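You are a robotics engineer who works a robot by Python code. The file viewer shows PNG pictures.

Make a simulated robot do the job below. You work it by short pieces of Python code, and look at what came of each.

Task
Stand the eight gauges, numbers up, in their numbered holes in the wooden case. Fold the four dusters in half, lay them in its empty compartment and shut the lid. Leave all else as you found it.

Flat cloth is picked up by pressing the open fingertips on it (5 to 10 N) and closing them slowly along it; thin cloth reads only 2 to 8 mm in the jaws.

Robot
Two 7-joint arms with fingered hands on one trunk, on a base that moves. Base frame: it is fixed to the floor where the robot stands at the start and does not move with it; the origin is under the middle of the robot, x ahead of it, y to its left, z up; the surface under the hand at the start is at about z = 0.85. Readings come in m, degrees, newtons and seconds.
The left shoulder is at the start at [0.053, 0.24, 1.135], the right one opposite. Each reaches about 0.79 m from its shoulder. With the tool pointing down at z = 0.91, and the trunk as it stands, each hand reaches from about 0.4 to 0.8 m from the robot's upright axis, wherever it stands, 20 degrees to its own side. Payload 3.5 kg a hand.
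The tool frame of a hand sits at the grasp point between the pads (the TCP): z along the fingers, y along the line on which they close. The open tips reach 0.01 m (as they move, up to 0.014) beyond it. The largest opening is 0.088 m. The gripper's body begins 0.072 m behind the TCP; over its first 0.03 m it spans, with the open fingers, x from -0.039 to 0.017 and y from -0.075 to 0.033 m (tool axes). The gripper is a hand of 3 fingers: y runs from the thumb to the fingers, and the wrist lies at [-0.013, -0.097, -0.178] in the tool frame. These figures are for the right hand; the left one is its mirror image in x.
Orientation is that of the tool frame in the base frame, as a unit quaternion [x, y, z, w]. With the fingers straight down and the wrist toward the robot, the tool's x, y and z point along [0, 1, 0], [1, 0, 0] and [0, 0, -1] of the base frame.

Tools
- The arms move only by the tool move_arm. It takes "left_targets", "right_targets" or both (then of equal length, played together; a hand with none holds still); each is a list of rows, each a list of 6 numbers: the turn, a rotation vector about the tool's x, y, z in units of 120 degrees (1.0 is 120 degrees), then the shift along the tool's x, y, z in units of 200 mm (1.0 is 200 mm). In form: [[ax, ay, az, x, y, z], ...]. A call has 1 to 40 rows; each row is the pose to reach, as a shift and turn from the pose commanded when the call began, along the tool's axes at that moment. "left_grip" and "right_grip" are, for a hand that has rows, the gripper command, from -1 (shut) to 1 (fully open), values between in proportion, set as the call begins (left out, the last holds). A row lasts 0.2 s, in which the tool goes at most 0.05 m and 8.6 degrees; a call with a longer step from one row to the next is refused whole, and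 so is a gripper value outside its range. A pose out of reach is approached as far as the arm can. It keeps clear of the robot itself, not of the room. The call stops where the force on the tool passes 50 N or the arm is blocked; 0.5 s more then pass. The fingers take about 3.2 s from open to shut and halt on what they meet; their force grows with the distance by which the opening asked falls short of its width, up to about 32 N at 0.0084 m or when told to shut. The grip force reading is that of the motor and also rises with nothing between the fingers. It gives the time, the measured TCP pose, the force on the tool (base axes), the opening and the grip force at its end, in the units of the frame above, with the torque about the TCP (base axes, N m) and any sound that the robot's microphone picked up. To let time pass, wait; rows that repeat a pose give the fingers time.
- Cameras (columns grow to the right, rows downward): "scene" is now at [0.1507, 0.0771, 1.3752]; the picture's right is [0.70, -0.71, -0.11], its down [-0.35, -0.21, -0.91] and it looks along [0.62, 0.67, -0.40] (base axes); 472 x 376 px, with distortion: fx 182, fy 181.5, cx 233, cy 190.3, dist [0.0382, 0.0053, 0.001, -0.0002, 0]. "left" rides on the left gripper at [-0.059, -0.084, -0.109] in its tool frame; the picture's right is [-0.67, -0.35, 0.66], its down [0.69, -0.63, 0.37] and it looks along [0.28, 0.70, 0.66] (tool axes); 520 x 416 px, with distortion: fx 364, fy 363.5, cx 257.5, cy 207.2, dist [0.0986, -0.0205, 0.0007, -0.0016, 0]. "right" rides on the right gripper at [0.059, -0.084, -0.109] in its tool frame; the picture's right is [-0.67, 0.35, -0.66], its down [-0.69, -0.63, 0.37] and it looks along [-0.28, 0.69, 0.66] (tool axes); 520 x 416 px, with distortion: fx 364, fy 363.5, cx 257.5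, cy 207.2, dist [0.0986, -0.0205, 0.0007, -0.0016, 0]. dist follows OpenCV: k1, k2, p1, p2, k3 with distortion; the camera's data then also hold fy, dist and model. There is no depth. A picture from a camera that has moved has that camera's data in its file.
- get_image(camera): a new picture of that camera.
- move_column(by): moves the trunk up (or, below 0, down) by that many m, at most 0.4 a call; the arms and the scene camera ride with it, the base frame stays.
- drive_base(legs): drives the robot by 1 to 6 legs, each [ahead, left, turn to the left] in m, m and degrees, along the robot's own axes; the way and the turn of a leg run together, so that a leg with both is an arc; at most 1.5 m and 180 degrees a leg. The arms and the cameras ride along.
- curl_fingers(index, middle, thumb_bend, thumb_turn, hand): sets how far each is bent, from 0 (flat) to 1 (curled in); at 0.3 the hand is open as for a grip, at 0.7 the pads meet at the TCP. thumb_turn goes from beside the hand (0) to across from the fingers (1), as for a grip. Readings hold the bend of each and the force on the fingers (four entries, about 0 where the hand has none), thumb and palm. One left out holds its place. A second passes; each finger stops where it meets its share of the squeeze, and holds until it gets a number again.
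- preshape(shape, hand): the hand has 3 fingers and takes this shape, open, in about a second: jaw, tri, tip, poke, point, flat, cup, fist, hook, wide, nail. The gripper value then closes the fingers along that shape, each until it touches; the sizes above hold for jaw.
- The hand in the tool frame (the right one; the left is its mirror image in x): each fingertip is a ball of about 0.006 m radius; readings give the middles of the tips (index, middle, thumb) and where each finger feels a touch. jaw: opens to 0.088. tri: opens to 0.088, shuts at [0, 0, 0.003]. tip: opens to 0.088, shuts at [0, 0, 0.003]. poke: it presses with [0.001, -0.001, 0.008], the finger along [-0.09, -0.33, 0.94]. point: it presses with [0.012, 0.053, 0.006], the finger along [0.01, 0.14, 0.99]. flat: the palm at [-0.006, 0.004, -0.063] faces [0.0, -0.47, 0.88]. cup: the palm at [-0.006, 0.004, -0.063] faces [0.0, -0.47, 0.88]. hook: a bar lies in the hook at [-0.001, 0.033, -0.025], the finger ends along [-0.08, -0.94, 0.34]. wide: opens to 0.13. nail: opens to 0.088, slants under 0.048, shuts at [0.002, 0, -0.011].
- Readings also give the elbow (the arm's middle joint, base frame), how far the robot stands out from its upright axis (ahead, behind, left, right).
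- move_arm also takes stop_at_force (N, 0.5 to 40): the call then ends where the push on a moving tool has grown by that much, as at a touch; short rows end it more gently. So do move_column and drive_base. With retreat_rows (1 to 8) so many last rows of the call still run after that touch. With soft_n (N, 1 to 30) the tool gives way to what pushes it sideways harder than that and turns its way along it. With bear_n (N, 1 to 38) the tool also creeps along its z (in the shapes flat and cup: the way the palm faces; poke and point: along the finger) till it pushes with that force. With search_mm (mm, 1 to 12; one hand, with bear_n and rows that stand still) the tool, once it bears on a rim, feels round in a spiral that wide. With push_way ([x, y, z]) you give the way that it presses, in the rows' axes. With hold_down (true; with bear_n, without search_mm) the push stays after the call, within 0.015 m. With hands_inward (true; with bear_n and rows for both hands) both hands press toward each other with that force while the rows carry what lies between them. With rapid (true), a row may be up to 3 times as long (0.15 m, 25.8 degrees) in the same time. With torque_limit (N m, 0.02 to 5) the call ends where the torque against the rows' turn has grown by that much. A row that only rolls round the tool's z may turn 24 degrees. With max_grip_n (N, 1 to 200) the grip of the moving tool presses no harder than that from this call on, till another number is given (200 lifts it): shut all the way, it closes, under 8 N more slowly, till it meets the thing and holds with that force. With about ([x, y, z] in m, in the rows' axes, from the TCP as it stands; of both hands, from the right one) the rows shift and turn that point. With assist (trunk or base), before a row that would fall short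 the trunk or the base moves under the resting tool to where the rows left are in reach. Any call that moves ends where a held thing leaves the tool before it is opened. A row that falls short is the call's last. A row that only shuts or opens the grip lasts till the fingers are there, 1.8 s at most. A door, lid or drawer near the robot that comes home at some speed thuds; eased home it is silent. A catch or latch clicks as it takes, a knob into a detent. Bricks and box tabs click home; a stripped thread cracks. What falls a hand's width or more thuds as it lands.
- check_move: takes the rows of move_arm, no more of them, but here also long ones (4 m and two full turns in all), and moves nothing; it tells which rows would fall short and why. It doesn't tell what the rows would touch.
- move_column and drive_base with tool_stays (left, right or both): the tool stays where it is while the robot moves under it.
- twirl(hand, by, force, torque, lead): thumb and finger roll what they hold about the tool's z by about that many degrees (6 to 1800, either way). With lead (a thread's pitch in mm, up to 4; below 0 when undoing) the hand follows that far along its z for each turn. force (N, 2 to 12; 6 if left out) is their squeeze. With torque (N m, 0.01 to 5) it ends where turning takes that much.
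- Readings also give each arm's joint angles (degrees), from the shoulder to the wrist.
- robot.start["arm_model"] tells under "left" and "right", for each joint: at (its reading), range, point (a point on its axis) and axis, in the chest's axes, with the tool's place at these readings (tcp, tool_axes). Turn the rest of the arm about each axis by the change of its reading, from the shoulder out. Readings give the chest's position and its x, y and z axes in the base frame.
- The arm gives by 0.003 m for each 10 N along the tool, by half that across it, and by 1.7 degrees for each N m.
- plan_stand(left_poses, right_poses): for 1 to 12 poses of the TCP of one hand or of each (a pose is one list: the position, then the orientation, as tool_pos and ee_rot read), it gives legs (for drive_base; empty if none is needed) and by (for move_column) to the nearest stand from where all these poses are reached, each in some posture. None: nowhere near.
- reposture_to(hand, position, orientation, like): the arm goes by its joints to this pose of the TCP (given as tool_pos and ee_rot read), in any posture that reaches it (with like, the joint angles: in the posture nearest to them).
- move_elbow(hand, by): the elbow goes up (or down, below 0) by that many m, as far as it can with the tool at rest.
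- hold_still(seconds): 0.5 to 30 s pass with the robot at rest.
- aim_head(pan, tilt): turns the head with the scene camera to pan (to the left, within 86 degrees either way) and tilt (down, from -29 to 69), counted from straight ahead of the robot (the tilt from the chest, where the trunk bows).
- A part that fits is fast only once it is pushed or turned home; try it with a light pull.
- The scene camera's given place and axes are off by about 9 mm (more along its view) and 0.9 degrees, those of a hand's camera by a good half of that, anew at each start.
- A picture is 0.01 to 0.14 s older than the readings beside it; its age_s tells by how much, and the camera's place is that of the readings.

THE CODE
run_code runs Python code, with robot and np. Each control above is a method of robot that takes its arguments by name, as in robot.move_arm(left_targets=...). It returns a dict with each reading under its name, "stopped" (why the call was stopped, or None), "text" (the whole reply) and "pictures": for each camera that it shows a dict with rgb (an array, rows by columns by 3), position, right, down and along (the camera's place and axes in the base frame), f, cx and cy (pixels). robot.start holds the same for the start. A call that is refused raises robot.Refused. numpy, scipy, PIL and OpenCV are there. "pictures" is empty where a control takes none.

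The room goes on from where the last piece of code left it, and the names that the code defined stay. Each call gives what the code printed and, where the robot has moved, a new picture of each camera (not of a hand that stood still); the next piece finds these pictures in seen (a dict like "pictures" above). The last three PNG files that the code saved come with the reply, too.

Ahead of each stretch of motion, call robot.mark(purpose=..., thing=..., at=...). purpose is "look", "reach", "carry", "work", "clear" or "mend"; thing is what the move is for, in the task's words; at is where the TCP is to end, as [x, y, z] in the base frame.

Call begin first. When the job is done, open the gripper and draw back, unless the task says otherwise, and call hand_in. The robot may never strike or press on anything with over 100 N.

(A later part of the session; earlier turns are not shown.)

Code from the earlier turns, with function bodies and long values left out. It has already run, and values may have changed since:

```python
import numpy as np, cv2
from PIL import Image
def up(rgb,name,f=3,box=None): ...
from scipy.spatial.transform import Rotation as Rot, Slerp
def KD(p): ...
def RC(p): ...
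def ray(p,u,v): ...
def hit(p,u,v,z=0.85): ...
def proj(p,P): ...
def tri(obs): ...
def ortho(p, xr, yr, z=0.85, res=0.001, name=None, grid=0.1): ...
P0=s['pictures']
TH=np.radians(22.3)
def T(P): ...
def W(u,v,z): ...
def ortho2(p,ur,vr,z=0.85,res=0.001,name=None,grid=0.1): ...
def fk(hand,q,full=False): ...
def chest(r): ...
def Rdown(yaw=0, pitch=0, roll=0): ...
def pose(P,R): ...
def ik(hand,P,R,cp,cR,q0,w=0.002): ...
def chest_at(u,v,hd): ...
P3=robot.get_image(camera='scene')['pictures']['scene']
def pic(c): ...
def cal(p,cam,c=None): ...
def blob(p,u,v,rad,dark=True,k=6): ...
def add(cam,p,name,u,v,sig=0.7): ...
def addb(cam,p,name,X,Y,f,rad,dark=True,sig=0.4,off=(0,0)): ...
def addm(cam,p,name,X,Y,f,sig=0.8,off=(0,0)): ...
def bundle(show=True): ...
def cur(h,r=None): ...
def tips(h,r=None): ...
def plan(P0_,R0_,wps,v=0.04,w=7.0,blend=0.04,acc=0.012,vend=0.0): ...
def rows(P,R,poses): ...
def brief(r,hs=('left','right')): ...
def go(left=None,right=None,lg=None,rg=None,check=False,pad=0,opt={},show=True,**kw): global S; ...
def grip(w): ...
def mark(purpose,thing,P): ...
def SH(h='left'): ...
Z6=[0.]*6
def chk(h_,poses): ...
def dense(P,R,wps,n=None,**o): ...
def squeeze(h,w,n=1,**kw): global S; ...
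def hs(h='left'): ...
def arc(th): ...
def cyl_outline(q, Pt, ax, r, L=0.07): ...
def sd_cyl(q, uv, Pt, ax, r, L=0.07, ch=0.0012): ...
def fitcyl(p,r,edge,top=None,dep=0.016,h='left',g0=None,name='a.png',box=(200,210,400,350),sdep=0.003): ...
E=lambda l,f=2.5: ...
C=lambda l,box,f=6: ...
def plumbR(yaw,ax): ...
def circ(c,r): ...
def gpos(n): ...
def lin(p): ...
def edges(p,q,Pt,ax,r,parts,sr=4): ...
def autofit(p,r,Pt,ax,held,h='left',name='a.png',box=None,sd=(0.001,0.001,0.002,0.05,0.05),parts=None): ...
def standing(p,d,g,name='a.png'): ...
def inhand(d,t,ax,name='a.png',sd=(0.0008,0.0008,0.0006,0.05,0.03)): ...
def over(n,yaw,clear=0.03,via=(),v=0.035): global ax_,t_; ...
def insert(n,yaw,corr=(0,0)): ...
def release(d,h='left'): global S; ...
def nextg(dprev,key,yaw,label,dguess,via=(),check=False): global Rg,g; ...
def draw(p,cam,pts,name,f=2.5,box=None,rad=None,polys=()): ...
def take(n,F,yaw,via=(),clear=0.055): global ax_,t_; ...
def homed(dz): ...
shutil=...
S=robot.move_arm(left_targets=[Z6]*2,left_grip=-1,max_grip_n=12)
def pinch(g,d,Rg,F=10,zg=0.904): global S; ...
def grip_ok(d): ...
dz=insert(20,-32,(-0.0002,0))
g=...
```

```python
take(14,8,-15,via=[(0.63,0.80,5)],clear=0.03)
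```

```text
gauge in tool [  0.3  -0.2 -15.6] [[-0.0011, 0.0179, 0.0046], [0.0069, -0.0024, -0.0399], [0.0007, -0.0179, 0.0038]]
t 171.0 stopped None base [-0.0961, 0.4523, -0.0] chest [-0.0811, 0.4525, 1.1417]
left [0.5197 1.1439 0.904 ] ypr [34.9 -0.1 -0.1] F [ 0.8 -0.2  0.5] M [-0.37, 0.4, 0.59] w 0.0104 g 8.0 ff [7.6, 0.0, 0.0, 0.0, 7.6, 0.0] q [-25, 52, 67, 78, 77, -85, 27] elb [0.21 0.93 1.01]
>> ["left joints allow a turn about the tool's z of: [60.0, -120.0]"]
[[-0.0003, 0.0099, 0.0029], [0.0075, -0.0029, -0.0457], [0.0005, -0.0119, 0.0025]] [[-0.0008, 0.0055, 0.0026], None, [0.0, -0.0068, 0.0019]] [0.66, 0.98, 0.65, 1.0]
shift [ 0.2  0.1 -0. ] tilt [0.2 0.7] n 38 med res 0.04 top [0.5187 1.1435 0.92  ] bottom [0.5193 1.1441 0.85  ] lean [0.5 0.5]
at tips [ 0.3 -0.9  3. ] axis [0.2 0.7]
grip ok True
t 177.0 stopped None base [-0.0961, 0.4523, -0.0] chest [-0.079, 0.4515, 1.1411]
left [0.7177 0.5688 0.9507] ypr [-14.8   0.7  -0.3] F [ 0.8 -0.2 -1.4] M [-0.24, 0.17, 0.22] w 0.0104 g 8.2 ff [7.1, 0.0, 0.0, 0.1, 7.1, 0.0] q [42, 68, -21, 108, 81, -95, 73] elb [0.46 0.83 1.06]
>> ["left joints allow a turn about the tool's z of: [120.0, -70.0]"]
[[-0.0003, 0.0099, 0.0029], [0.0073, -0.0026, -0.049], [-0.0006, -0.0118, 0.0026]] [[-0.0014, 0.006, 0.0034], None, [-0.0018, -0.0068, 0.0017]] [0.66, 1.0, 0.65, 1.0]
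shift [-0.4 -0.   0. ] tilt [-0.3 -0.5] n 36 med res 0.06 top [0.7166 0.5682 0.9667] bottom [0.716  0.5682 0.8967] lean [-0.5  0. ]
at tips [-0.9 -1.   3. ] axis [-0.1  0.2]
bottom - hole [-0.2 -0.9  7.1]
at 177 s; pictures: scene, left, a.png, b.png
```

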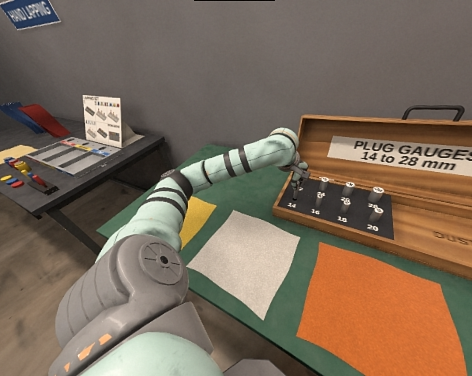

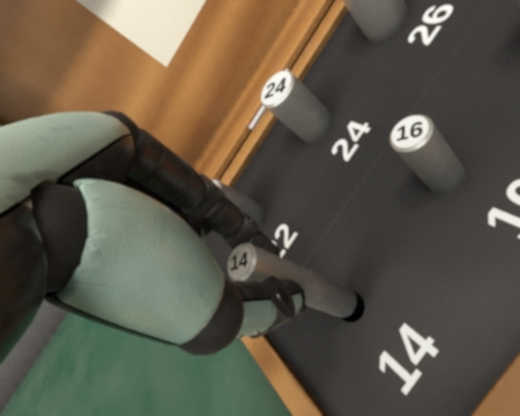

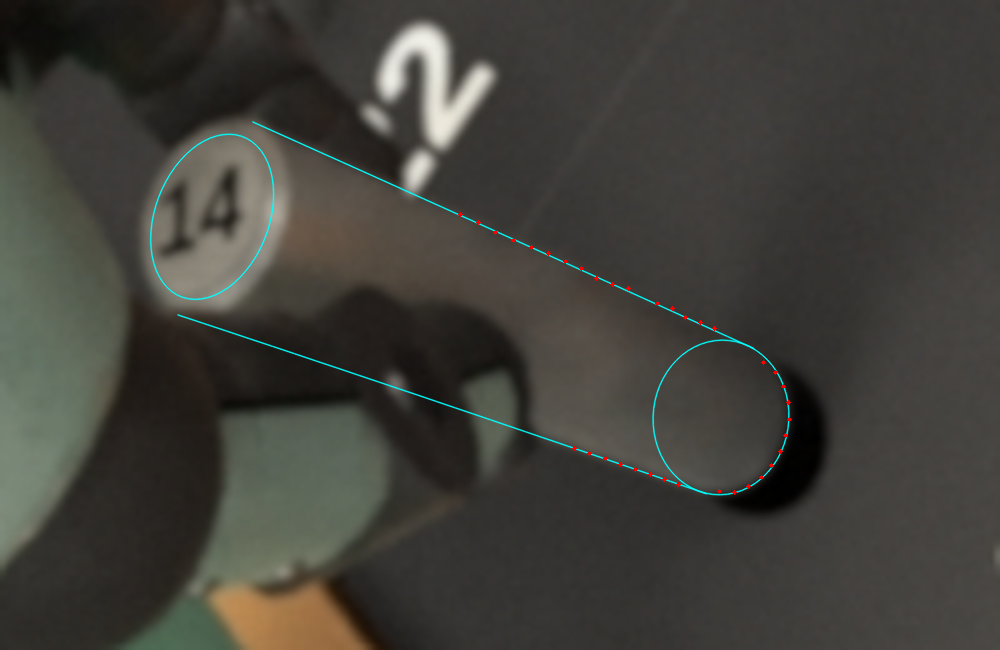

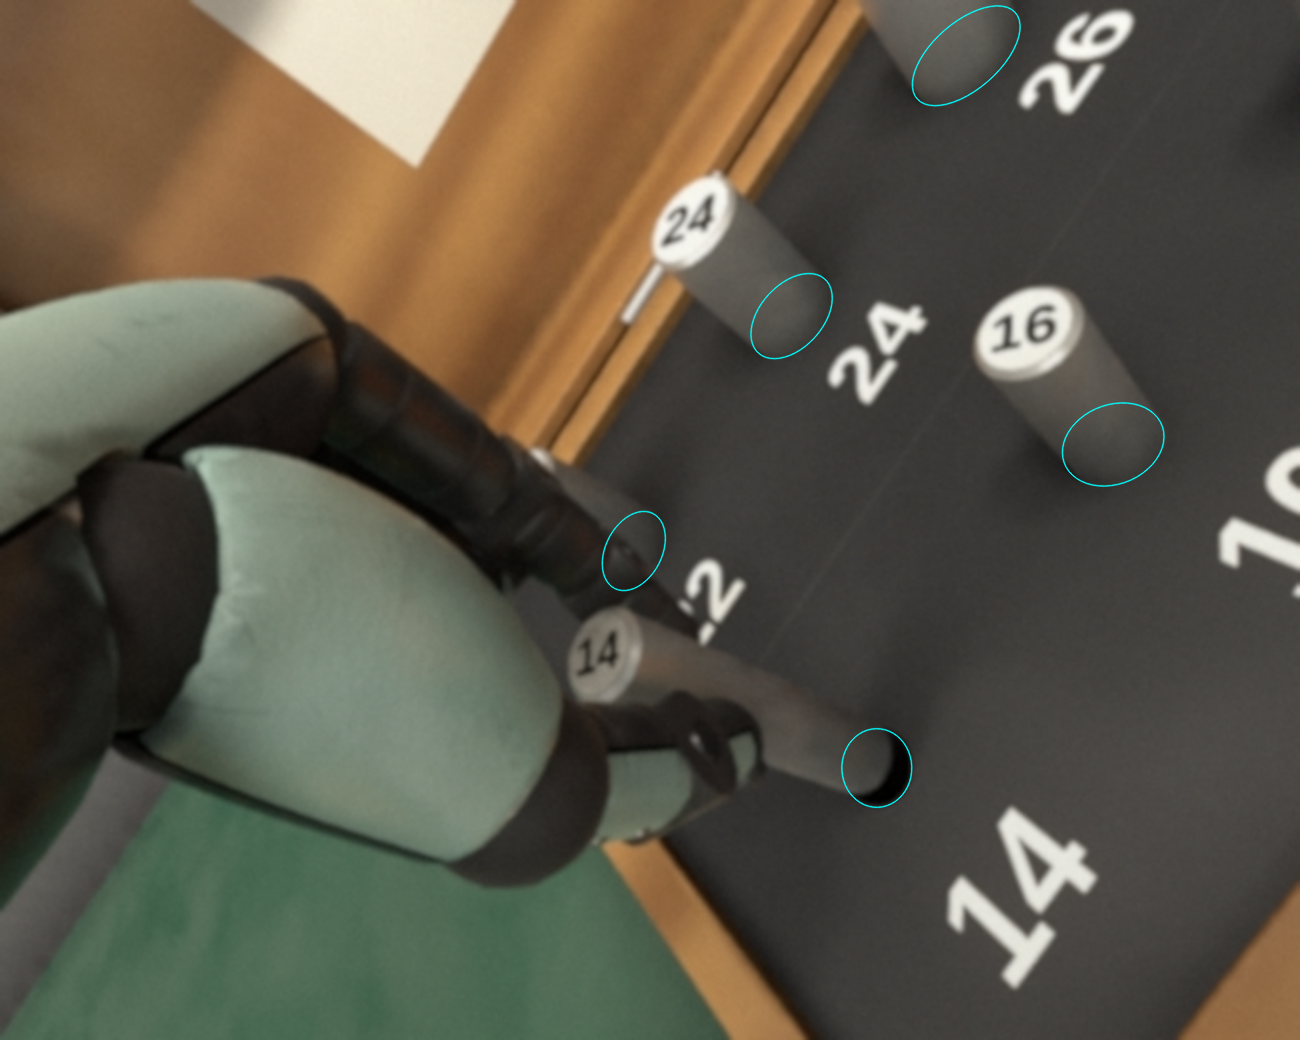

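```python
dz=insert(14,-15,(-0.0002,0))
ortho2(cal(P3,'scene'),(0.28,0.95),(-0.2,0.9),z=0.8515,res=0.0008,name='a.png',grid=0.05)
ortho2(cal(P0['left'],'left'),(0.6,0.92),(-0.08,0.42),z=0.897,res=0.0004,name='c.png',grid=0.02);
```

```text
t 179.1 stopped None base [-0.0961, 0.4523, -0.0] chest [-0.079, 0.4516, 1.141]
left [0.717  0.5694 0.9166] ypr [-15.2   0.8  -0.3] F [0.3 0.2 1.3] M [-0.09, 0.16, 0.07] w 0.0094 g 7.7 ff [7.4, 0.0, 0.1, 0.1, 7.5, 0.1] q [38, 66, -22, 107, 76, -91, 70] elb [0.46 0.83 1.04]
>> ["left joints allow a turn about the tool's z of: [130.0, -60.0]"]
[[-0.0003, 0.0099, 0.0029], [0.0073, -0.0026, -0.049], [-0.0004, -0.0117, 0.0017]] [[-0.0008, 0.0061, 0.0027], None, [-0.0013, -0.0071, 0.0024]] [0.66, 1.0, 0.65, 1.0]
bottom - hole [ -0.8  -0.1 -27. ]
at 179 s; pictures: scene, left, b.png, a.png, c.png
```

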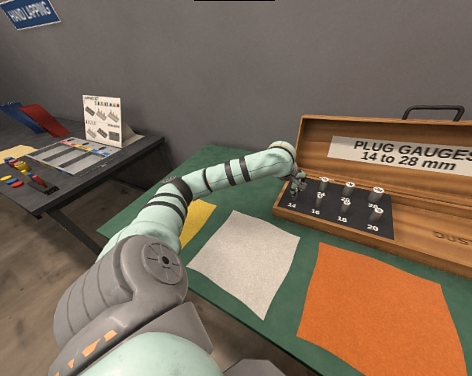

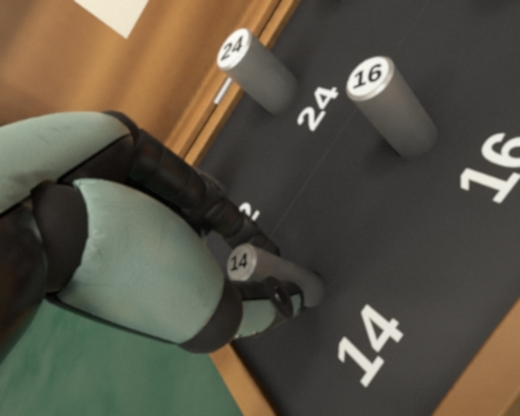

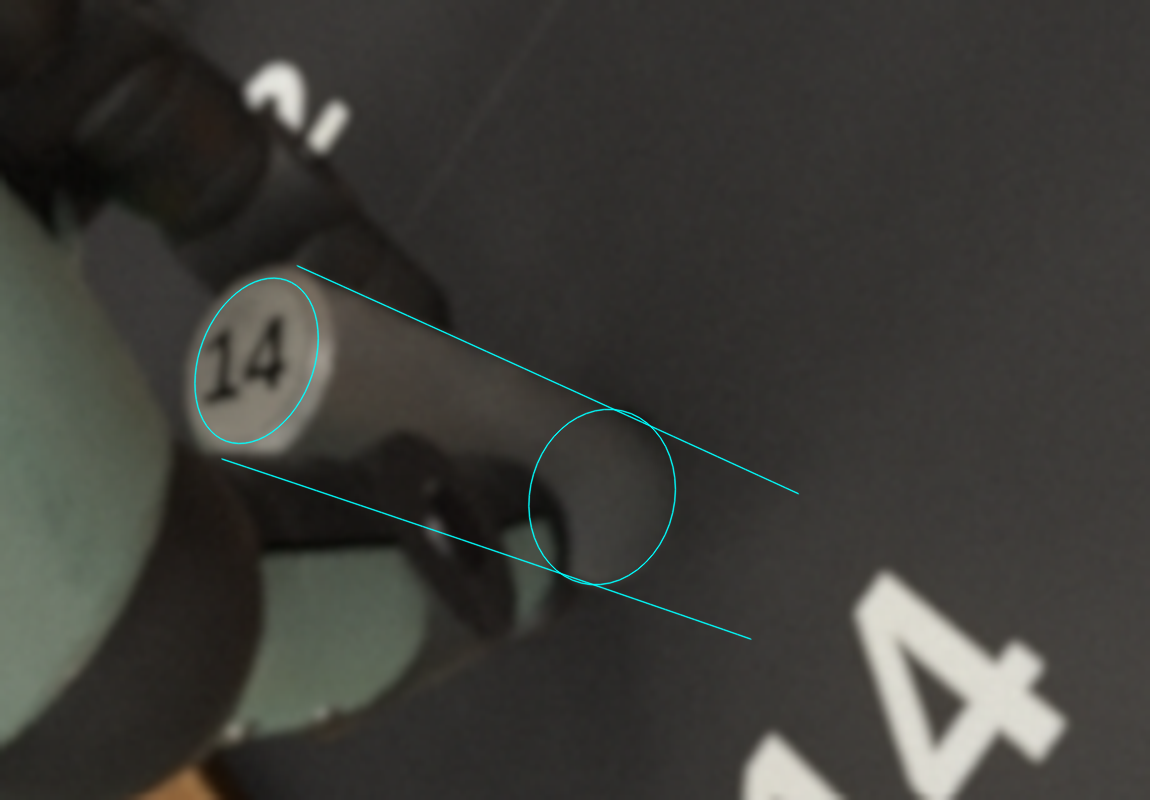

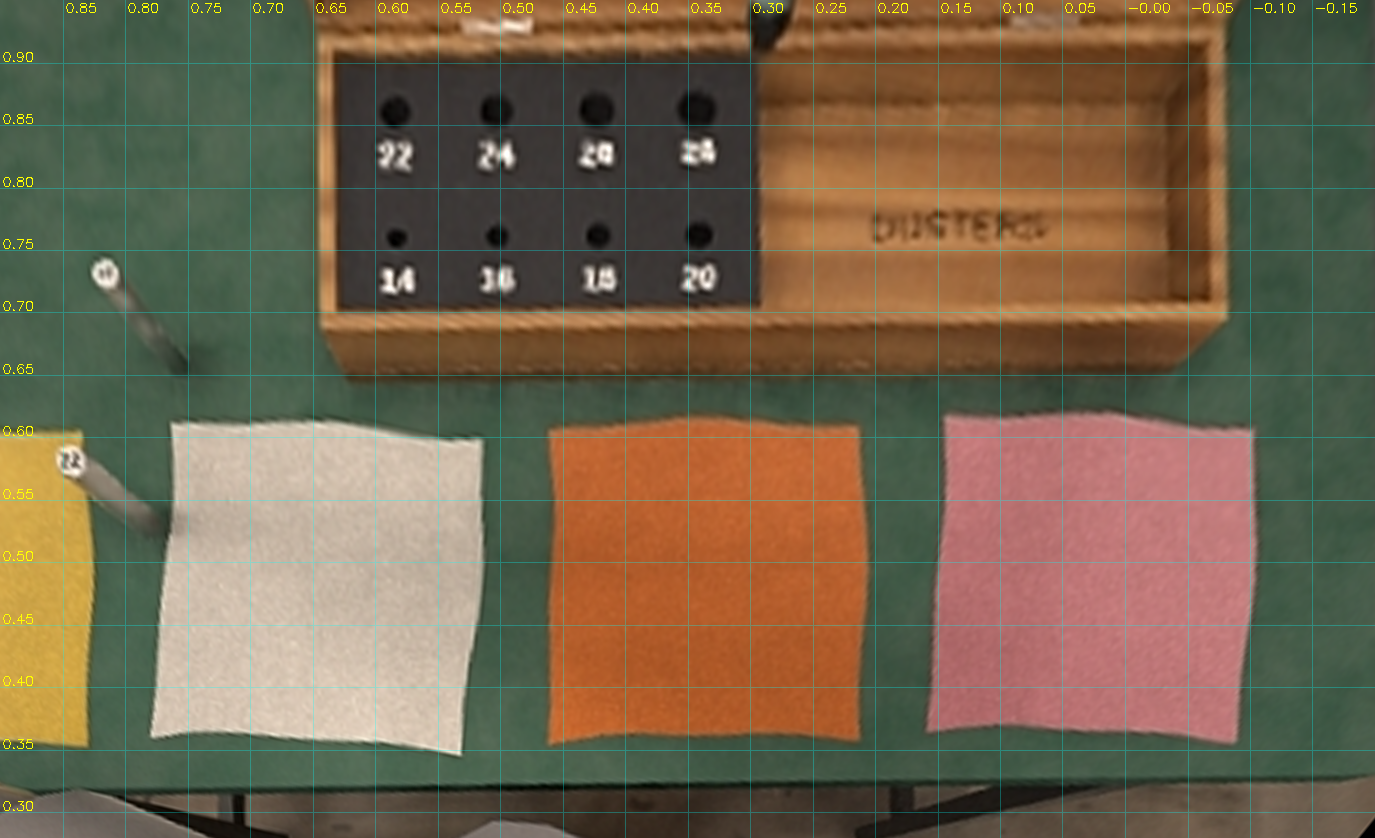

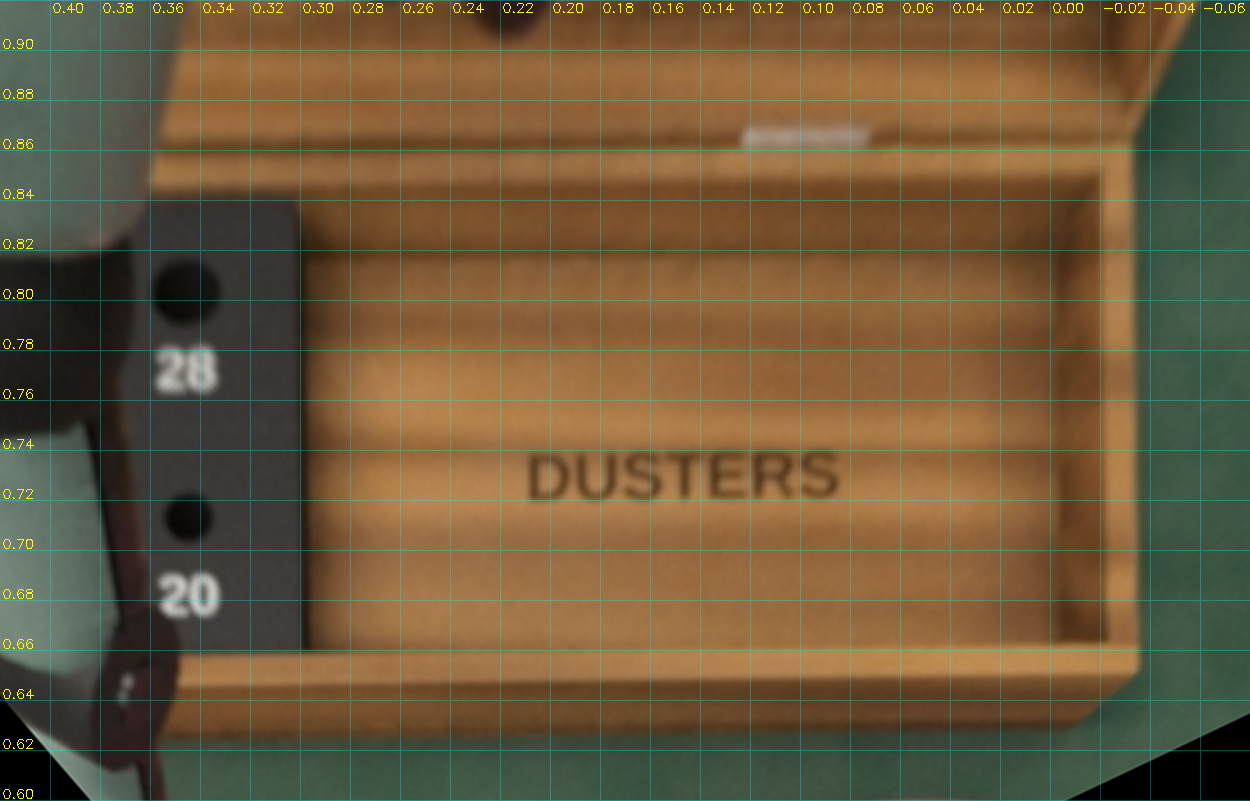

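```python
def rob(r=None):
    x,y,h=(S if r is None else r)['robot x, y, heading']; return np.array([x,y,0.]),np.radians(h)
def Rz(a): return Rot.from_rotvec([0,0,a]).as_matrix()
def as_if(P,R,u,v):
    # where a pose meant for the stand (u,v, facing the table) is now
    b,h=rob(); Q=Rz(h-TH); return b+Q@(P-W(u,v,0)),Q@R
DW=dict(L=np.array([0.4852,0.7435]),R=np.array([0.4735,0.539]))
BU=0.09; BV=0.641
pl=as_if(W(*DW['L'],0.97),Rdown(-3.3),BU,BV); pr=as_if(W(*DW['R'],0.97),Rdown(-3.3),BU,BV)
P,R=cur('left')
wl=[(np.r_[P[:2],0.975],None,0.025),pl]; wr=[pr]
go(left=wl,right=wr,check=True)
mark('clear','gauge 14',np.r_[P[:2],0.975]); release(0.014)
mark('reach','the white duster',W(*DW['L'],0.86))
go(left=wl,right=wr,rg=grip(0.05))
S=robot.preshape(shape='jaw',hand='left'); brief(S)
```

```text
12 rows every row is in reach
left fingertips at the last pose, as now bent (base frame): [[0.309, 0.553, 0.966], [0.297, 0.562, 1.018], [0.287, 0.555, 0.967]]
right fingertips at the last pose, as now bent (base frame): [[0.337, 0.352, 0.968], [0.337, 0.338, 0.967], [0.238, 0.353, 0.969]]
t 183.0 stopped None base [-0.0962, 0.4523, -0.0] chest [-0.0786, 0.4515, 1.141]
left [0.4868 0.4    0.9691] ypr [-25.3  -0.3   0.2] F [ 1.7  1.5 -0.7] M [-0.18, 0.22, -0.3] w 0.0203 g 0.1 ff [0.1, 0.0, 0.0, 0.0, 0.0, 0.0] q [71, 52, -54, 142, 97, -133, 138] elb [0.53 0.7  1.09]
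right [0.3995 0.215  0.9701] ypr [-25.7  -0.3   0.1] F [ 0.9 -0.2 -0.2] M [0.04, 0.01, -0.13] w 0.0507 g 0.1 ff [0.0, 0.0, 0.1, 0.0, 0.0, 0.0] q [122, 55, -106, 143, -147, 90, -83] elb [0.24 0.01 1.3 ]
>> ["left joints allow a turn about the tool's z of: [150.0, -20.0]", "right joints allow a turn about the tool's z of: [310.0, -60.0]"]
t 183.9 stopped None base [-0.0961, 0.4523, -0.0] chest [-0.0787, 0.4515, 1.141]
left [0.487  0.4002 0.969 ] ypr [-25.3  -0.2   0.2] F [ 1.4  1.  -0.8] M [-0.11, 0.19, -0.24] w 0.0762 g 0.0 ff [0.0, 0.1, 0.1, 0.0, 0.1, 0.0] q [71, 52, -54, 142, 97, -133, 138] elb [0.53 0.7  1.09]
right [0.3993 0.2149 0.9702] ypr [-25.7  -0.3   0.1] F [ 0.7 -1.5 -0.9] M [0.23, 0.12, 0.01] w 0.0507 g 0.0 ff [0.0, 0.1, 0.0, 0.0, 0.0, 0.0] q [122, 56, -106, 143, -147, 90, -83] elb [0.24 0.01 1.3 ]
at 184 s; pictures: scene, right, left
```

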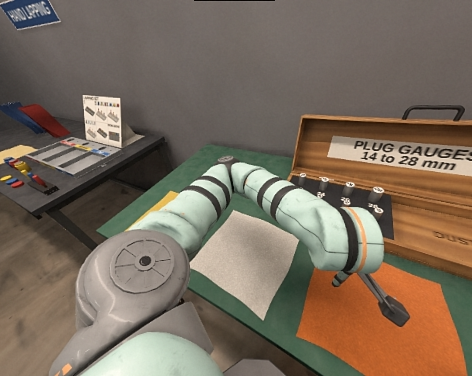

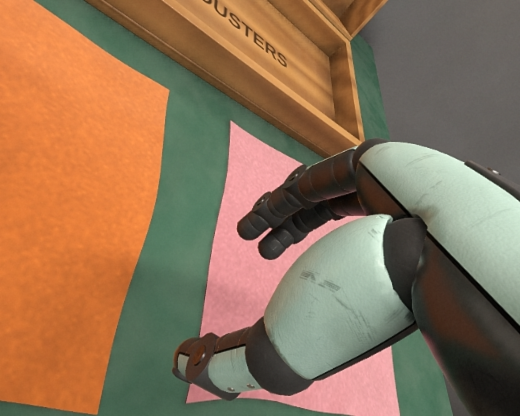

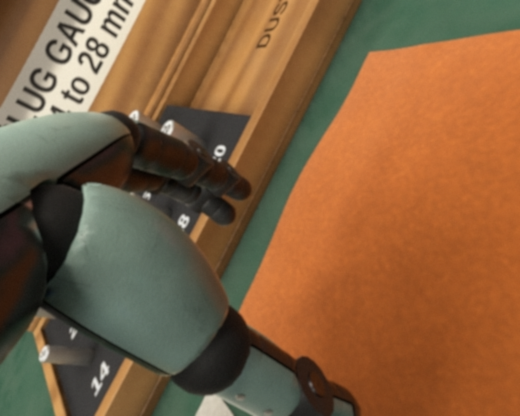

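```python
def drive_to(u,v,hd=0,**kw):
    global S
    b,h=rob(); th=TH+np.radians(hd)-h; c=Rz(-h-th/2)@(W(u,v,0)-b)
    if abs(th)>1e-3: c*=th/2/np.sin(th/2)
    S=robot.drive_base(legs=[[float(c[0]),float(c[1]),float(np.degrees(th))]],**kw)
    print('base',np.round(T(rob()[0]),4),round(np.degrees(rob()[1]-TH),2),S['stopped'])
drive_to(0.065,0.641)
S=robot.aim_head(pan=0,tilt=42); brief(S)
P8=pic('scene'); up(P8['rgb'],'a.png',2.5)
L20=pic('left'); R20=pic('right')
a=ortho2(cal(L20,'left'),(0.33,0.66),(0.62,0.85),z=0.8515,res=0.0005,grid=0.05); b=ortho2(cal(R20,'right'),(0.33,0.66),(0.43,0.66),z=0.8515,res=0.0005,grid=0.05)
c=ortho2(cal(P3,'scene'),(0.33,0.66),(0.48,0.81),z=0.8515,res=0.0005,grid=0.05)
Image.fromarray(np.hstack([a,b,c])).save('b.png')
```

```text
base [0.0621 0.6394 0.    ] -0.4 None
t 189.9 stopped None base [-0.1851, 0.615, 21.9] chest [-0.1666, 0.6259, 1.141]
left [0.4613 0.7444 0.9687] ypr [-3.2 -0.3  0.2] F [-0.8  0.7 -0.4] M [-0.02, -0.16, 0.0] w 0.079 g 0.3 ff [0.1, 0.0, 0.0, 0.1, 0.0, 0.0] q [71, 52, -54, 142, 97, -133, 138] elb [0.39 1.04 1.09]
right [0.4496 0.5399 0.9702] ypr [-3.6 -0.2  0.1] F [ 0.5 -0.4  1.2] M [0.09, 0.08, -0.2] w 0.0507 g 0.1 ff [0.1, 0.1, 0.1, 0.1, 0.0, 0.1] q [122, 56, -106, 143, -147, 90, -83] elb [0.38 0.29 1.3 ]
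at 191 s; pictures: scene, right, left, a.png, b.png
```

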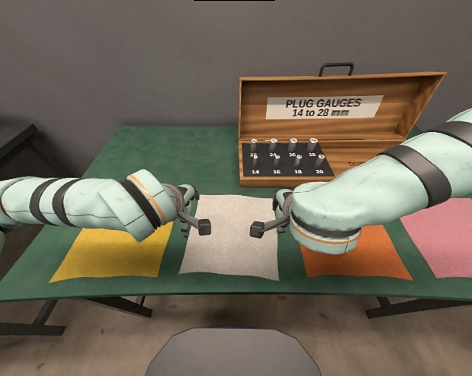

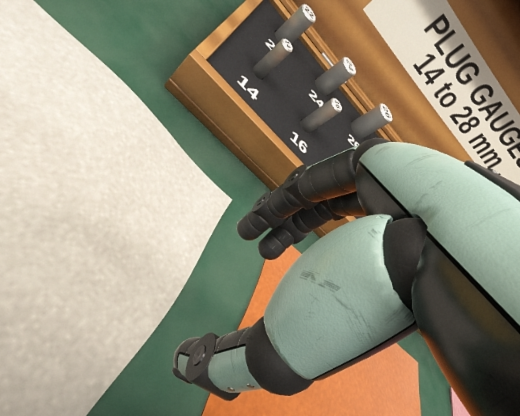

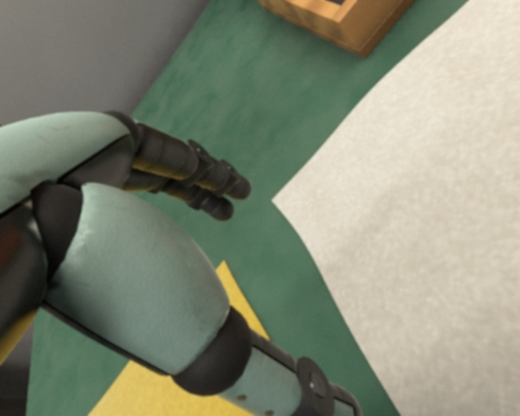

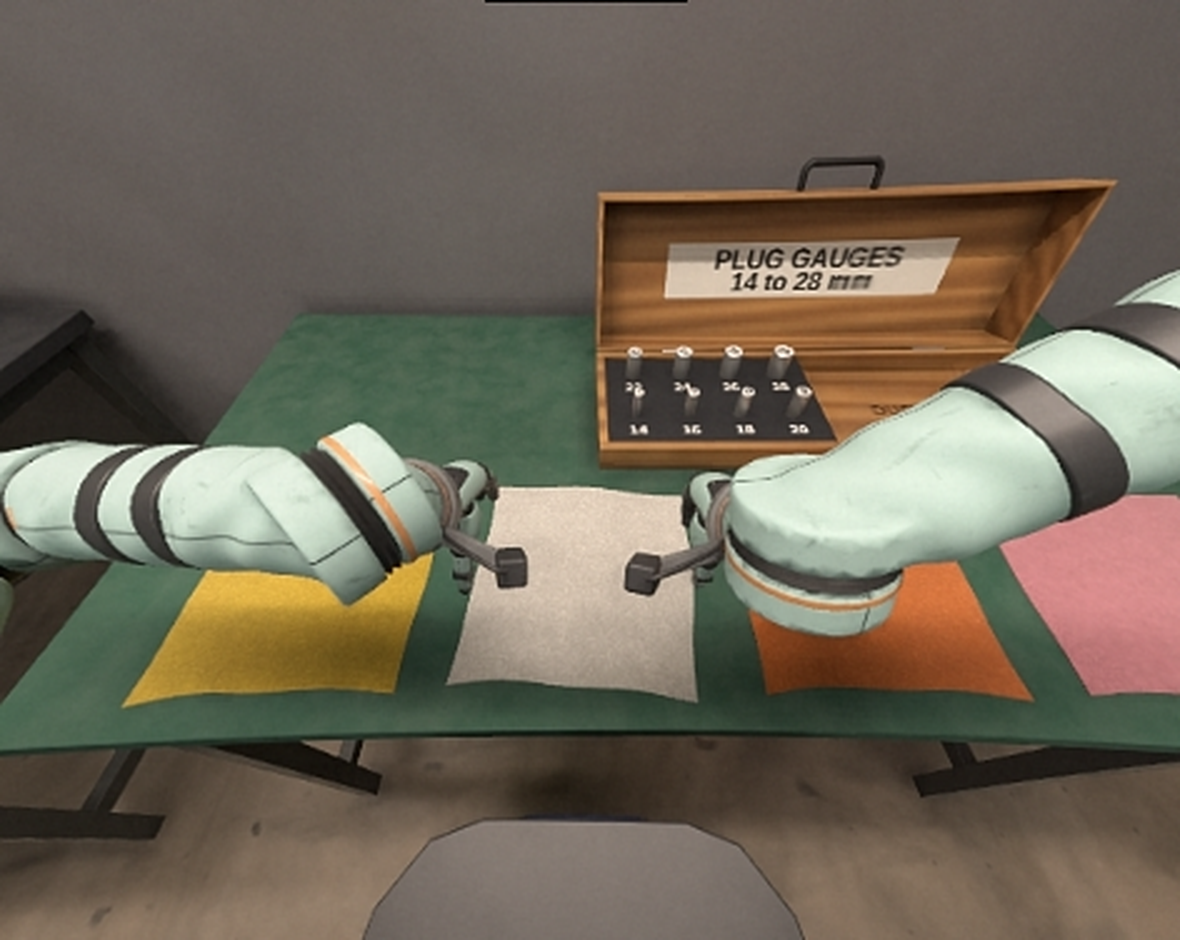

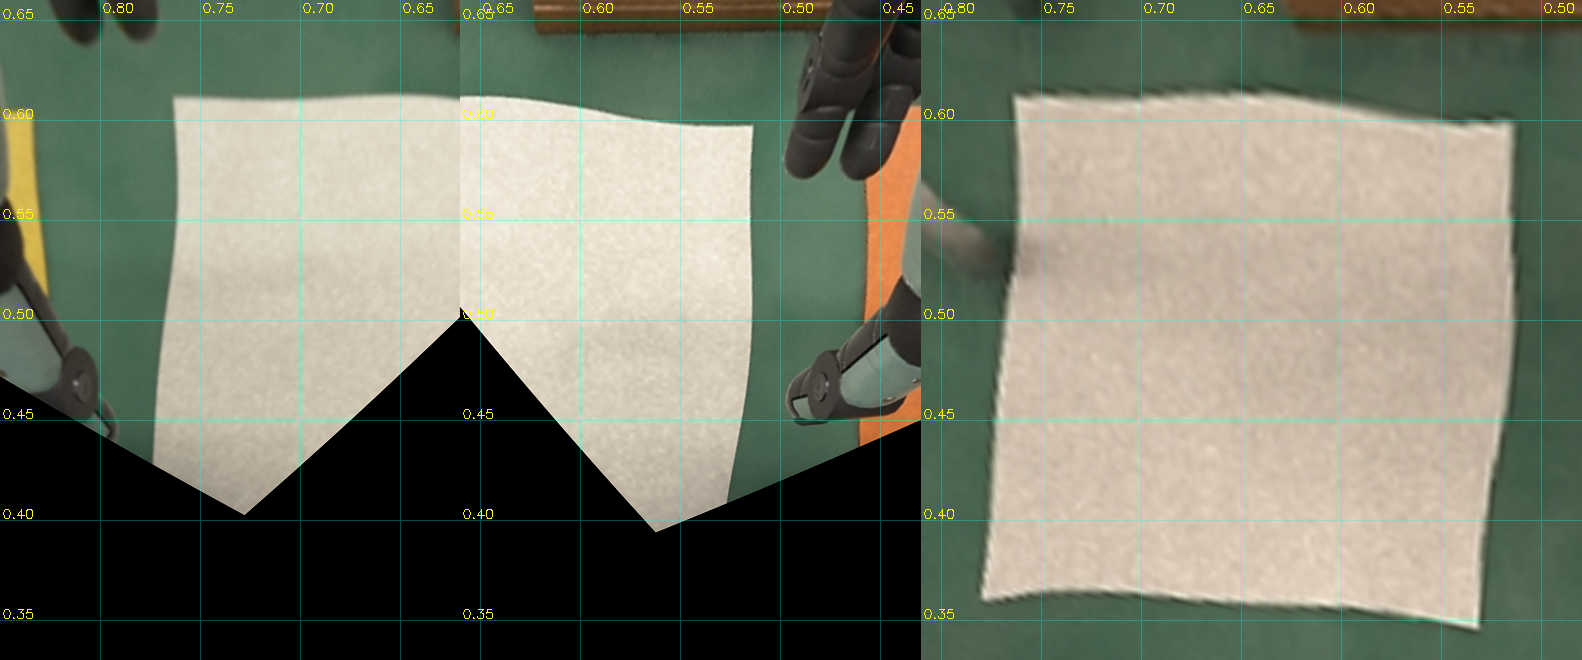

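```python
DW=dict(L=np.array([0.4865,0.746]),R=np.array([0.4735,0.5385]))
Rw=Rdown(-3.4)
go(left=[(W(*DW['L'],0.90),Rw),(W(*DW['L'],0.865),None,0.012)],right=[(W(*DW['R'],0.90),Rw),(W(*DW['R'],0.865),None,0.012)],lg=grip(0.05),rg=grip(0.05),opt=dict(v=0.025,acc=0.009),max_grip_n=20)
S=robot.move_arm(left_targets=[Z6]*3,right_targets=[Z6]*3,bear_n=7); brief(S); hs('left'); hs('right')
def both(name='a.png',f=1.5):
    a=np.hstack([pic('left')['rgb'],pic('right')['rgb']]); up(a,name,f)
both()
```

```text
t 195.2 stopped None base [-0.1851, 0.615, 21.9] chest [-0.1671, 0.626, 1.1412]
left [0.486  0.7462 0.865 ] ypr [-3.3  0.1  0.1] F [-0.8  0.9  0.5] M [-0.06, -0.07, -0.07] w 0.0497 g 0.1 ff [0.0, 0.0, 0.0, 0.1, 0.1, 0.1] q [52, 46, -57, 132, 66, -118, 118] elb [0.35 1.04 1.  ]
right [0.4734 0.5389 0.8654] ypr [-3.5 -0.1 -0.1] F [ 1.9 -1.7 -1.4] M [0.07, 0.33, 0.03] w 0.0507 g 0.1 ff [0.1, 0.1, 0.1, 0.1, 0.0, 0.0] q [110, 45, -118, 133, -164, 84, -72] elb [0.42 0.32 1.23]
>> ["left joints allow a turn about the tool's z of: [320.0, -20.0]", "right joints allow a turn about the tool's z of: [310.0, 0.0]"]
t 196.3 stopped None base [-0.1851, 0.615, 21.9] chest [-0.1678, 0.6257, 1.1416]
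left [0.4865 0.7462 0.8606] ypr [-3.3 -0.2  0.3] F [-0.4  1.1  4.8] M [0.18, 0.0, 0.05] w 0.0499 g 0.1 ff [0.1, 0.0, 0.0, 0.1, 0.1, 0.0] q [52, 46, -57, 131, 65, -117, 117] elb [0.34 1.04 1.  ]
right [0.4735 0.5388 0.8601] ypr [-3.5 -0.3  0.1] F [-0.2 -0.9  9.3] M [0.04, -0.05, 0.07] w 0.0486 g 0.1 ff [0.0, 0.0, 0.1, 0.1, 0.0, 0.0] q [110, 44, -120, 133, -165, 84, -71] elb [0.42 0.33 1.23]
>> ["left joints allow a turn about the tool's z of: [320.0, -30.0]", "right joints allow a turn about the tool's z of: [310.0, 0.0]"]
[[-0.0052, 0.0309, 0.0041], [0.0105, 0.0305, 0.0026], [0.0005, -0.031, 0.0032]] None [0.47, 0.47, 0.48, 1.0]
[[0.0053, 0.0297, 0.0025], [-0.0086, 0.031, 0.0021], [0.0005, -0.032, 0.0021]] None [0.48, 0.48, 0.49, 1.0]
at 196 s; pictures: scene, right, left, a.png
```

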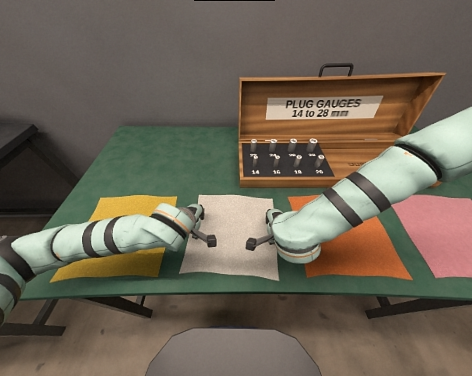

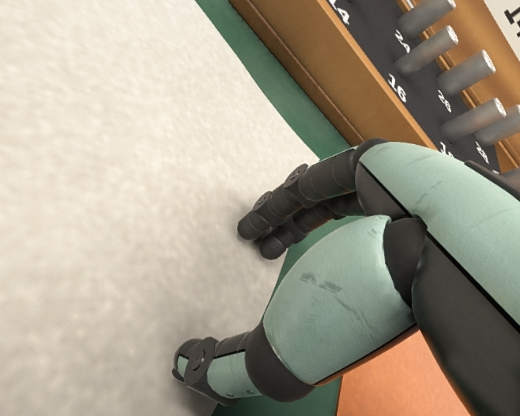

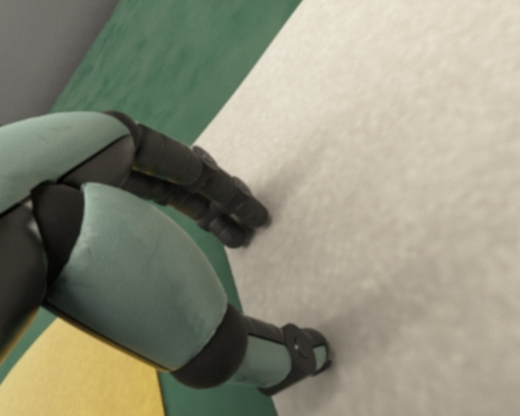

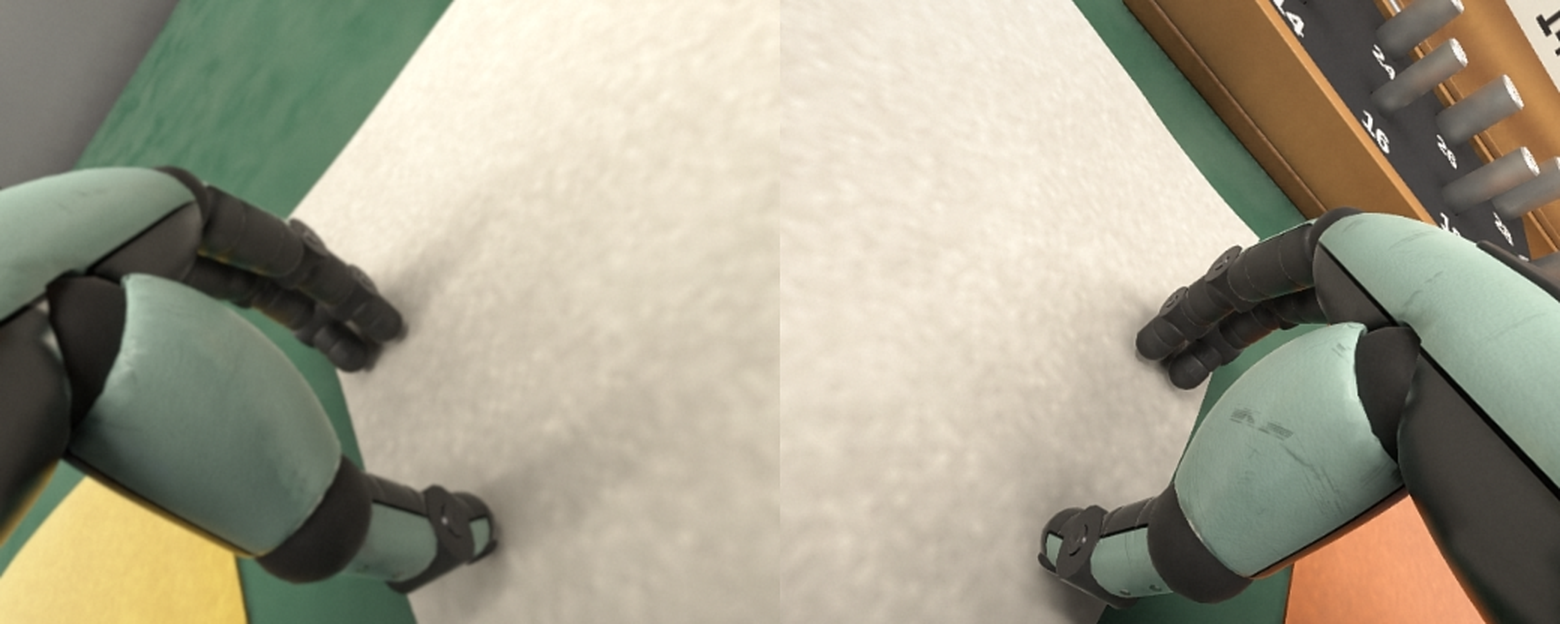

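```python
mark('work','the white duster',W(*DW['L'],0.99))
S=robot.move_arm(left_targets=[Z6]*11,right_targets=[Z6]*11,bear_n=7,left_grip=-1,right_grip=-1); brief(S); hs('left'); hs('right')
both(); up(pic('scene')['rgb'],'b.png',7,(150,170,320,300))
```

```text
t 200.4 stopped stopped in row 10 (left hand): the held thing left the tool; the commanded pose is now the measured one base [-0.1851, 0.615, 21.9] chest [-0.1668, 0.6262, 1.1413]
left [0.4866 0.7462 0.8607] ypr [-3.3  0.1  0.1] F [-0.8  0.6 -0.2] M [0.1, -0.08, -0.01] w 0.0 g 20.0 ff [0.0, 0.0, 0.0, 0.1, 0.0, 0.0] q [52, 46, -57, 132, 65, -118, 117] elb [0.35 1.04 1.  ]
right [0.4739 0.5395 0.8589] ypr [-3.5 -0.2 -0.1] F [0.  1.6 2.1] M [0.01, -0.01, -0.17] w 0.0039 g 20.1 ff [0.1, 0.1, 0.1, 0.0, 0.0, 0.0] q [111, 44, -120, 132, -165, 83, -71] elb [0.42 0.33 1.23]
>> ["left joints allow a turn about the tool's z of: [320.0, -30.0]", "right joints allow a turn about the tool's z of: [310.0, 0.0]", 'stopped in row 10 (left hand): the held thing left the tool; the commanded pose is now the measured one']
[[-0.0048, -0.0025, 0.0016], [0.0093, 0.0099, 0.0019], [0.003, 0.0035, 0.0015]] None [0.72, 0.68, 0.7, 1.0]
[[0.0047, -0.0075, 0.0003], [-0.0102, 0.0112, 0.0007], [-0.003, 0.0016, -0.0025]] None [0.74, 0.67, 0.71, 1.0]
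at 202 s; pictures: scene, right, left, a.png, b.png
```

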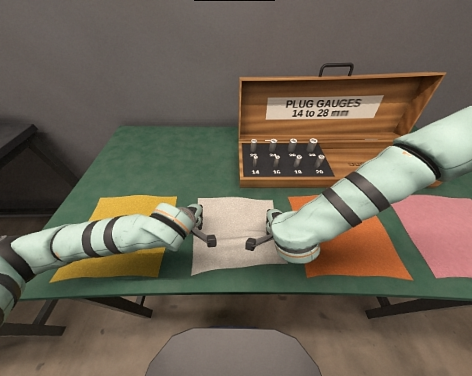

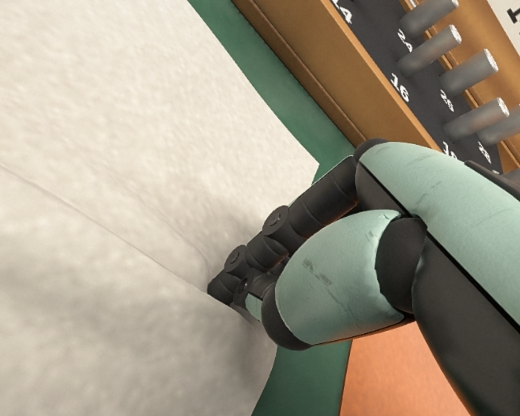

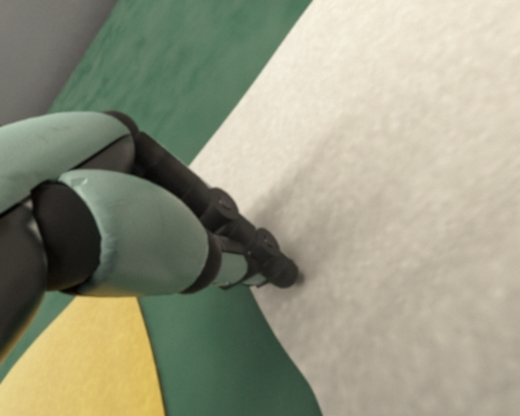

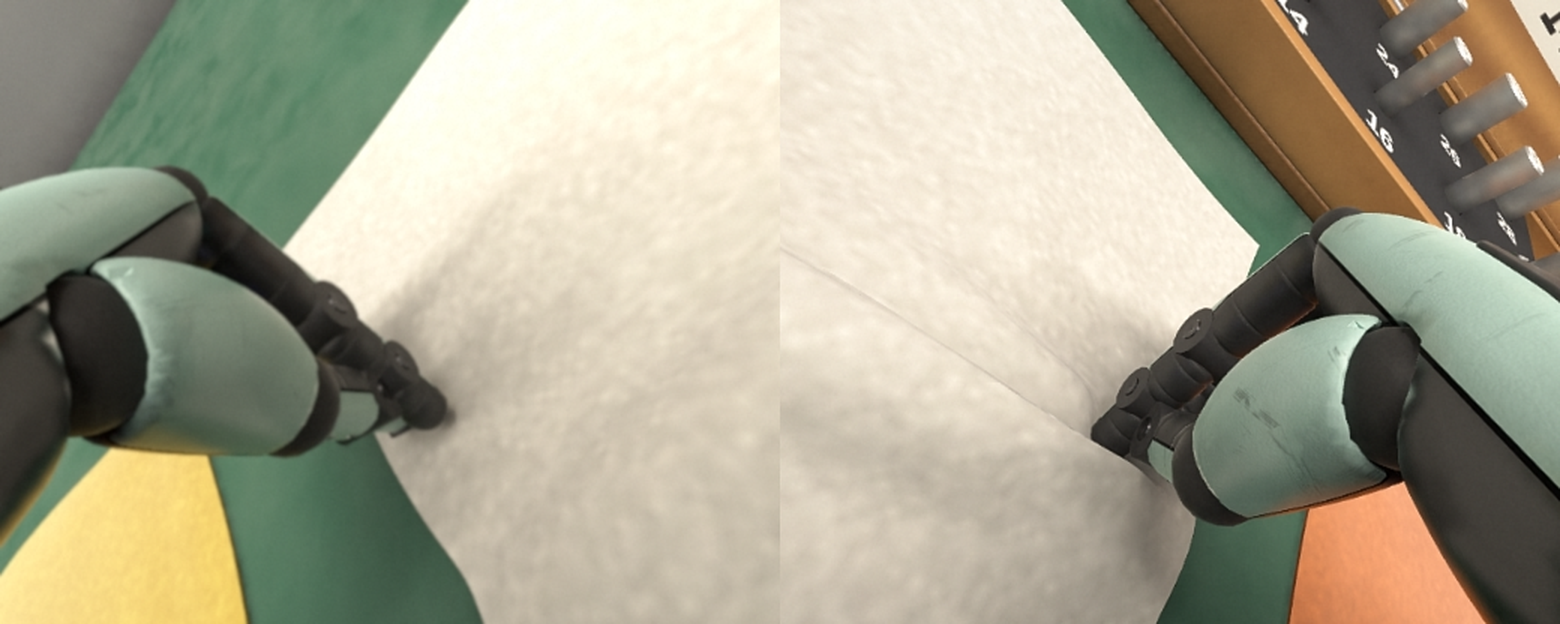

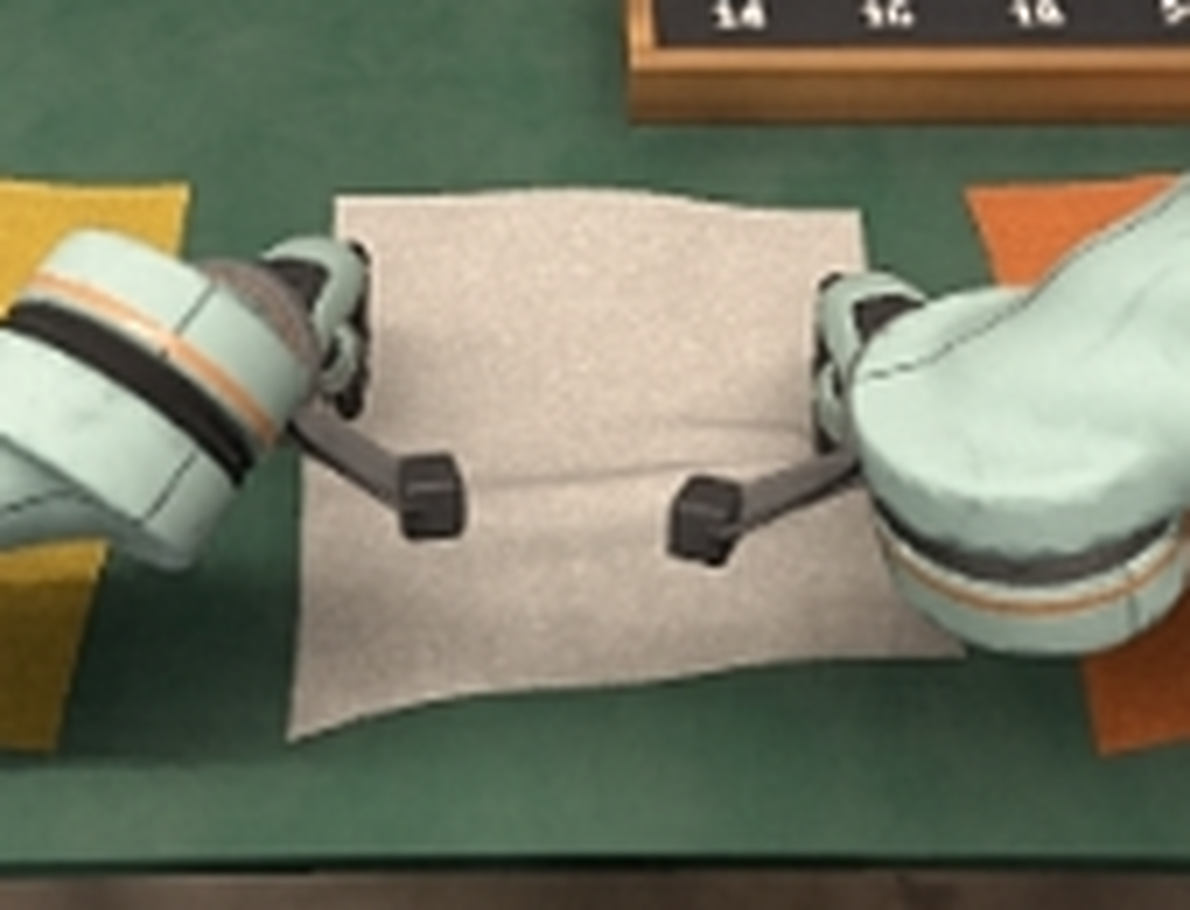

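```python
pR=pic('right'); pL=pic('left')
def enh(rgb,lo=60,hi=250): return np.clip((np.asarray(rgb).astype(float)-lo)/(hi-lo)*255,0,255)
up(np.clip((np.asarray(pR['rgb'])/255.)**0.8*255,0,255),'a.png',5,(100,190,340,400))
up(np.clip((np.asarray(pL['rgb'])/255.)**0.8*255,0,255),'b.png',5,(170,190,410,400))
ortho2(cal(pic('scene'),'scene'),(0.30,0.68),(0.45,0.85),z=0.8515,res=0.0005,grid=0.05,name='c.png');
print(S['text'])
```

```text
clock: 200.4
left_tool_pos: [0.1671, 0.875, 0.8607]
left_ee_rot: [0.581, 0.814, 0.0, -0.001]
left_wrist_force: [-1.0, 0.2, -0.2]
left_mean force: [-0.29, 0.94, 6.99]
left_wrist_torque: [0.1, -0.08, -0.01]
left_width: 0.0
left_grip_force: 20.0
left_shape: jaw
left_bend: [0.72, 0.68, 0.7, 1.0]
left_finger forces: [0.0, 0.0, 0.0, 0.1, 0.0, 0.0]
left_fingertips: [[-0.0048, -0.0025, 0.0016], [0.0093, 0.0099, 0.0019], [0.003, 0.0035, 0.0015]]
left_joint angles: [51.8, 46.0, -57.0, 131.5, 65.0, -117.5, 116.9]
left_elbow: [-0.077, 1.097, 0.995]
right_tool_pos: [0.2337, 0.679, 0.8589]
right_ee_rot: [0.582, 0.813, 0.0, 0.002]
right_wrist_force: [-0.6, 1.5, 2.1]
right_mean force: [1.02, 0.95, 5.11]
right_wrist_torque: [0.01, -0.01, -0.17]
right_width: 0.0039
right_grip_force: 20.1
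right_shape: jaw
right_bend: [0.74, 0.67, 0.71, 1.0]
right_finger forces: [0.1, 0.1, 0.1, 0.0, 0.0, 0.0]
right_fingertips: [[0.0047, -0.0075, 0.0003], [-0.0102, 0.0112, 0.0007], [-0.003, 0.0016, -0.0025]]
right_joint angles: [110.6, 43.5, -119.8, 132.5, -164.6, 83.4, -70.7]
right_elbow: [0.266, 0.463, 1.233]
left joints allow a turn about the tool's z of: [320.0, -30.0]
right joints allow a turn about the tool's z of: [310.0, 0.0]
trunk travel left (down, up): [-0.219, 0.236]
robot x, y, heading: [-0.1851, 0.615, 21.9]
stands out: [0.46, 0.25, 0.47, 0.38]
chest position: [-0.1668, 0.6262, 1.1413]
chest axes: [[0.9166, 0.3703, -0.1505], [-0.3747, 0.9272, -0.0005], [0.1393, 0.0569, 0.9886]]
head pan, tilt: [-0.1, 42.1]
stopped in row 10 (left hand): the held thing left the tool; the commanded pose is now the measured one
at 204 s; pictures: a.png, b.png, c.png
```

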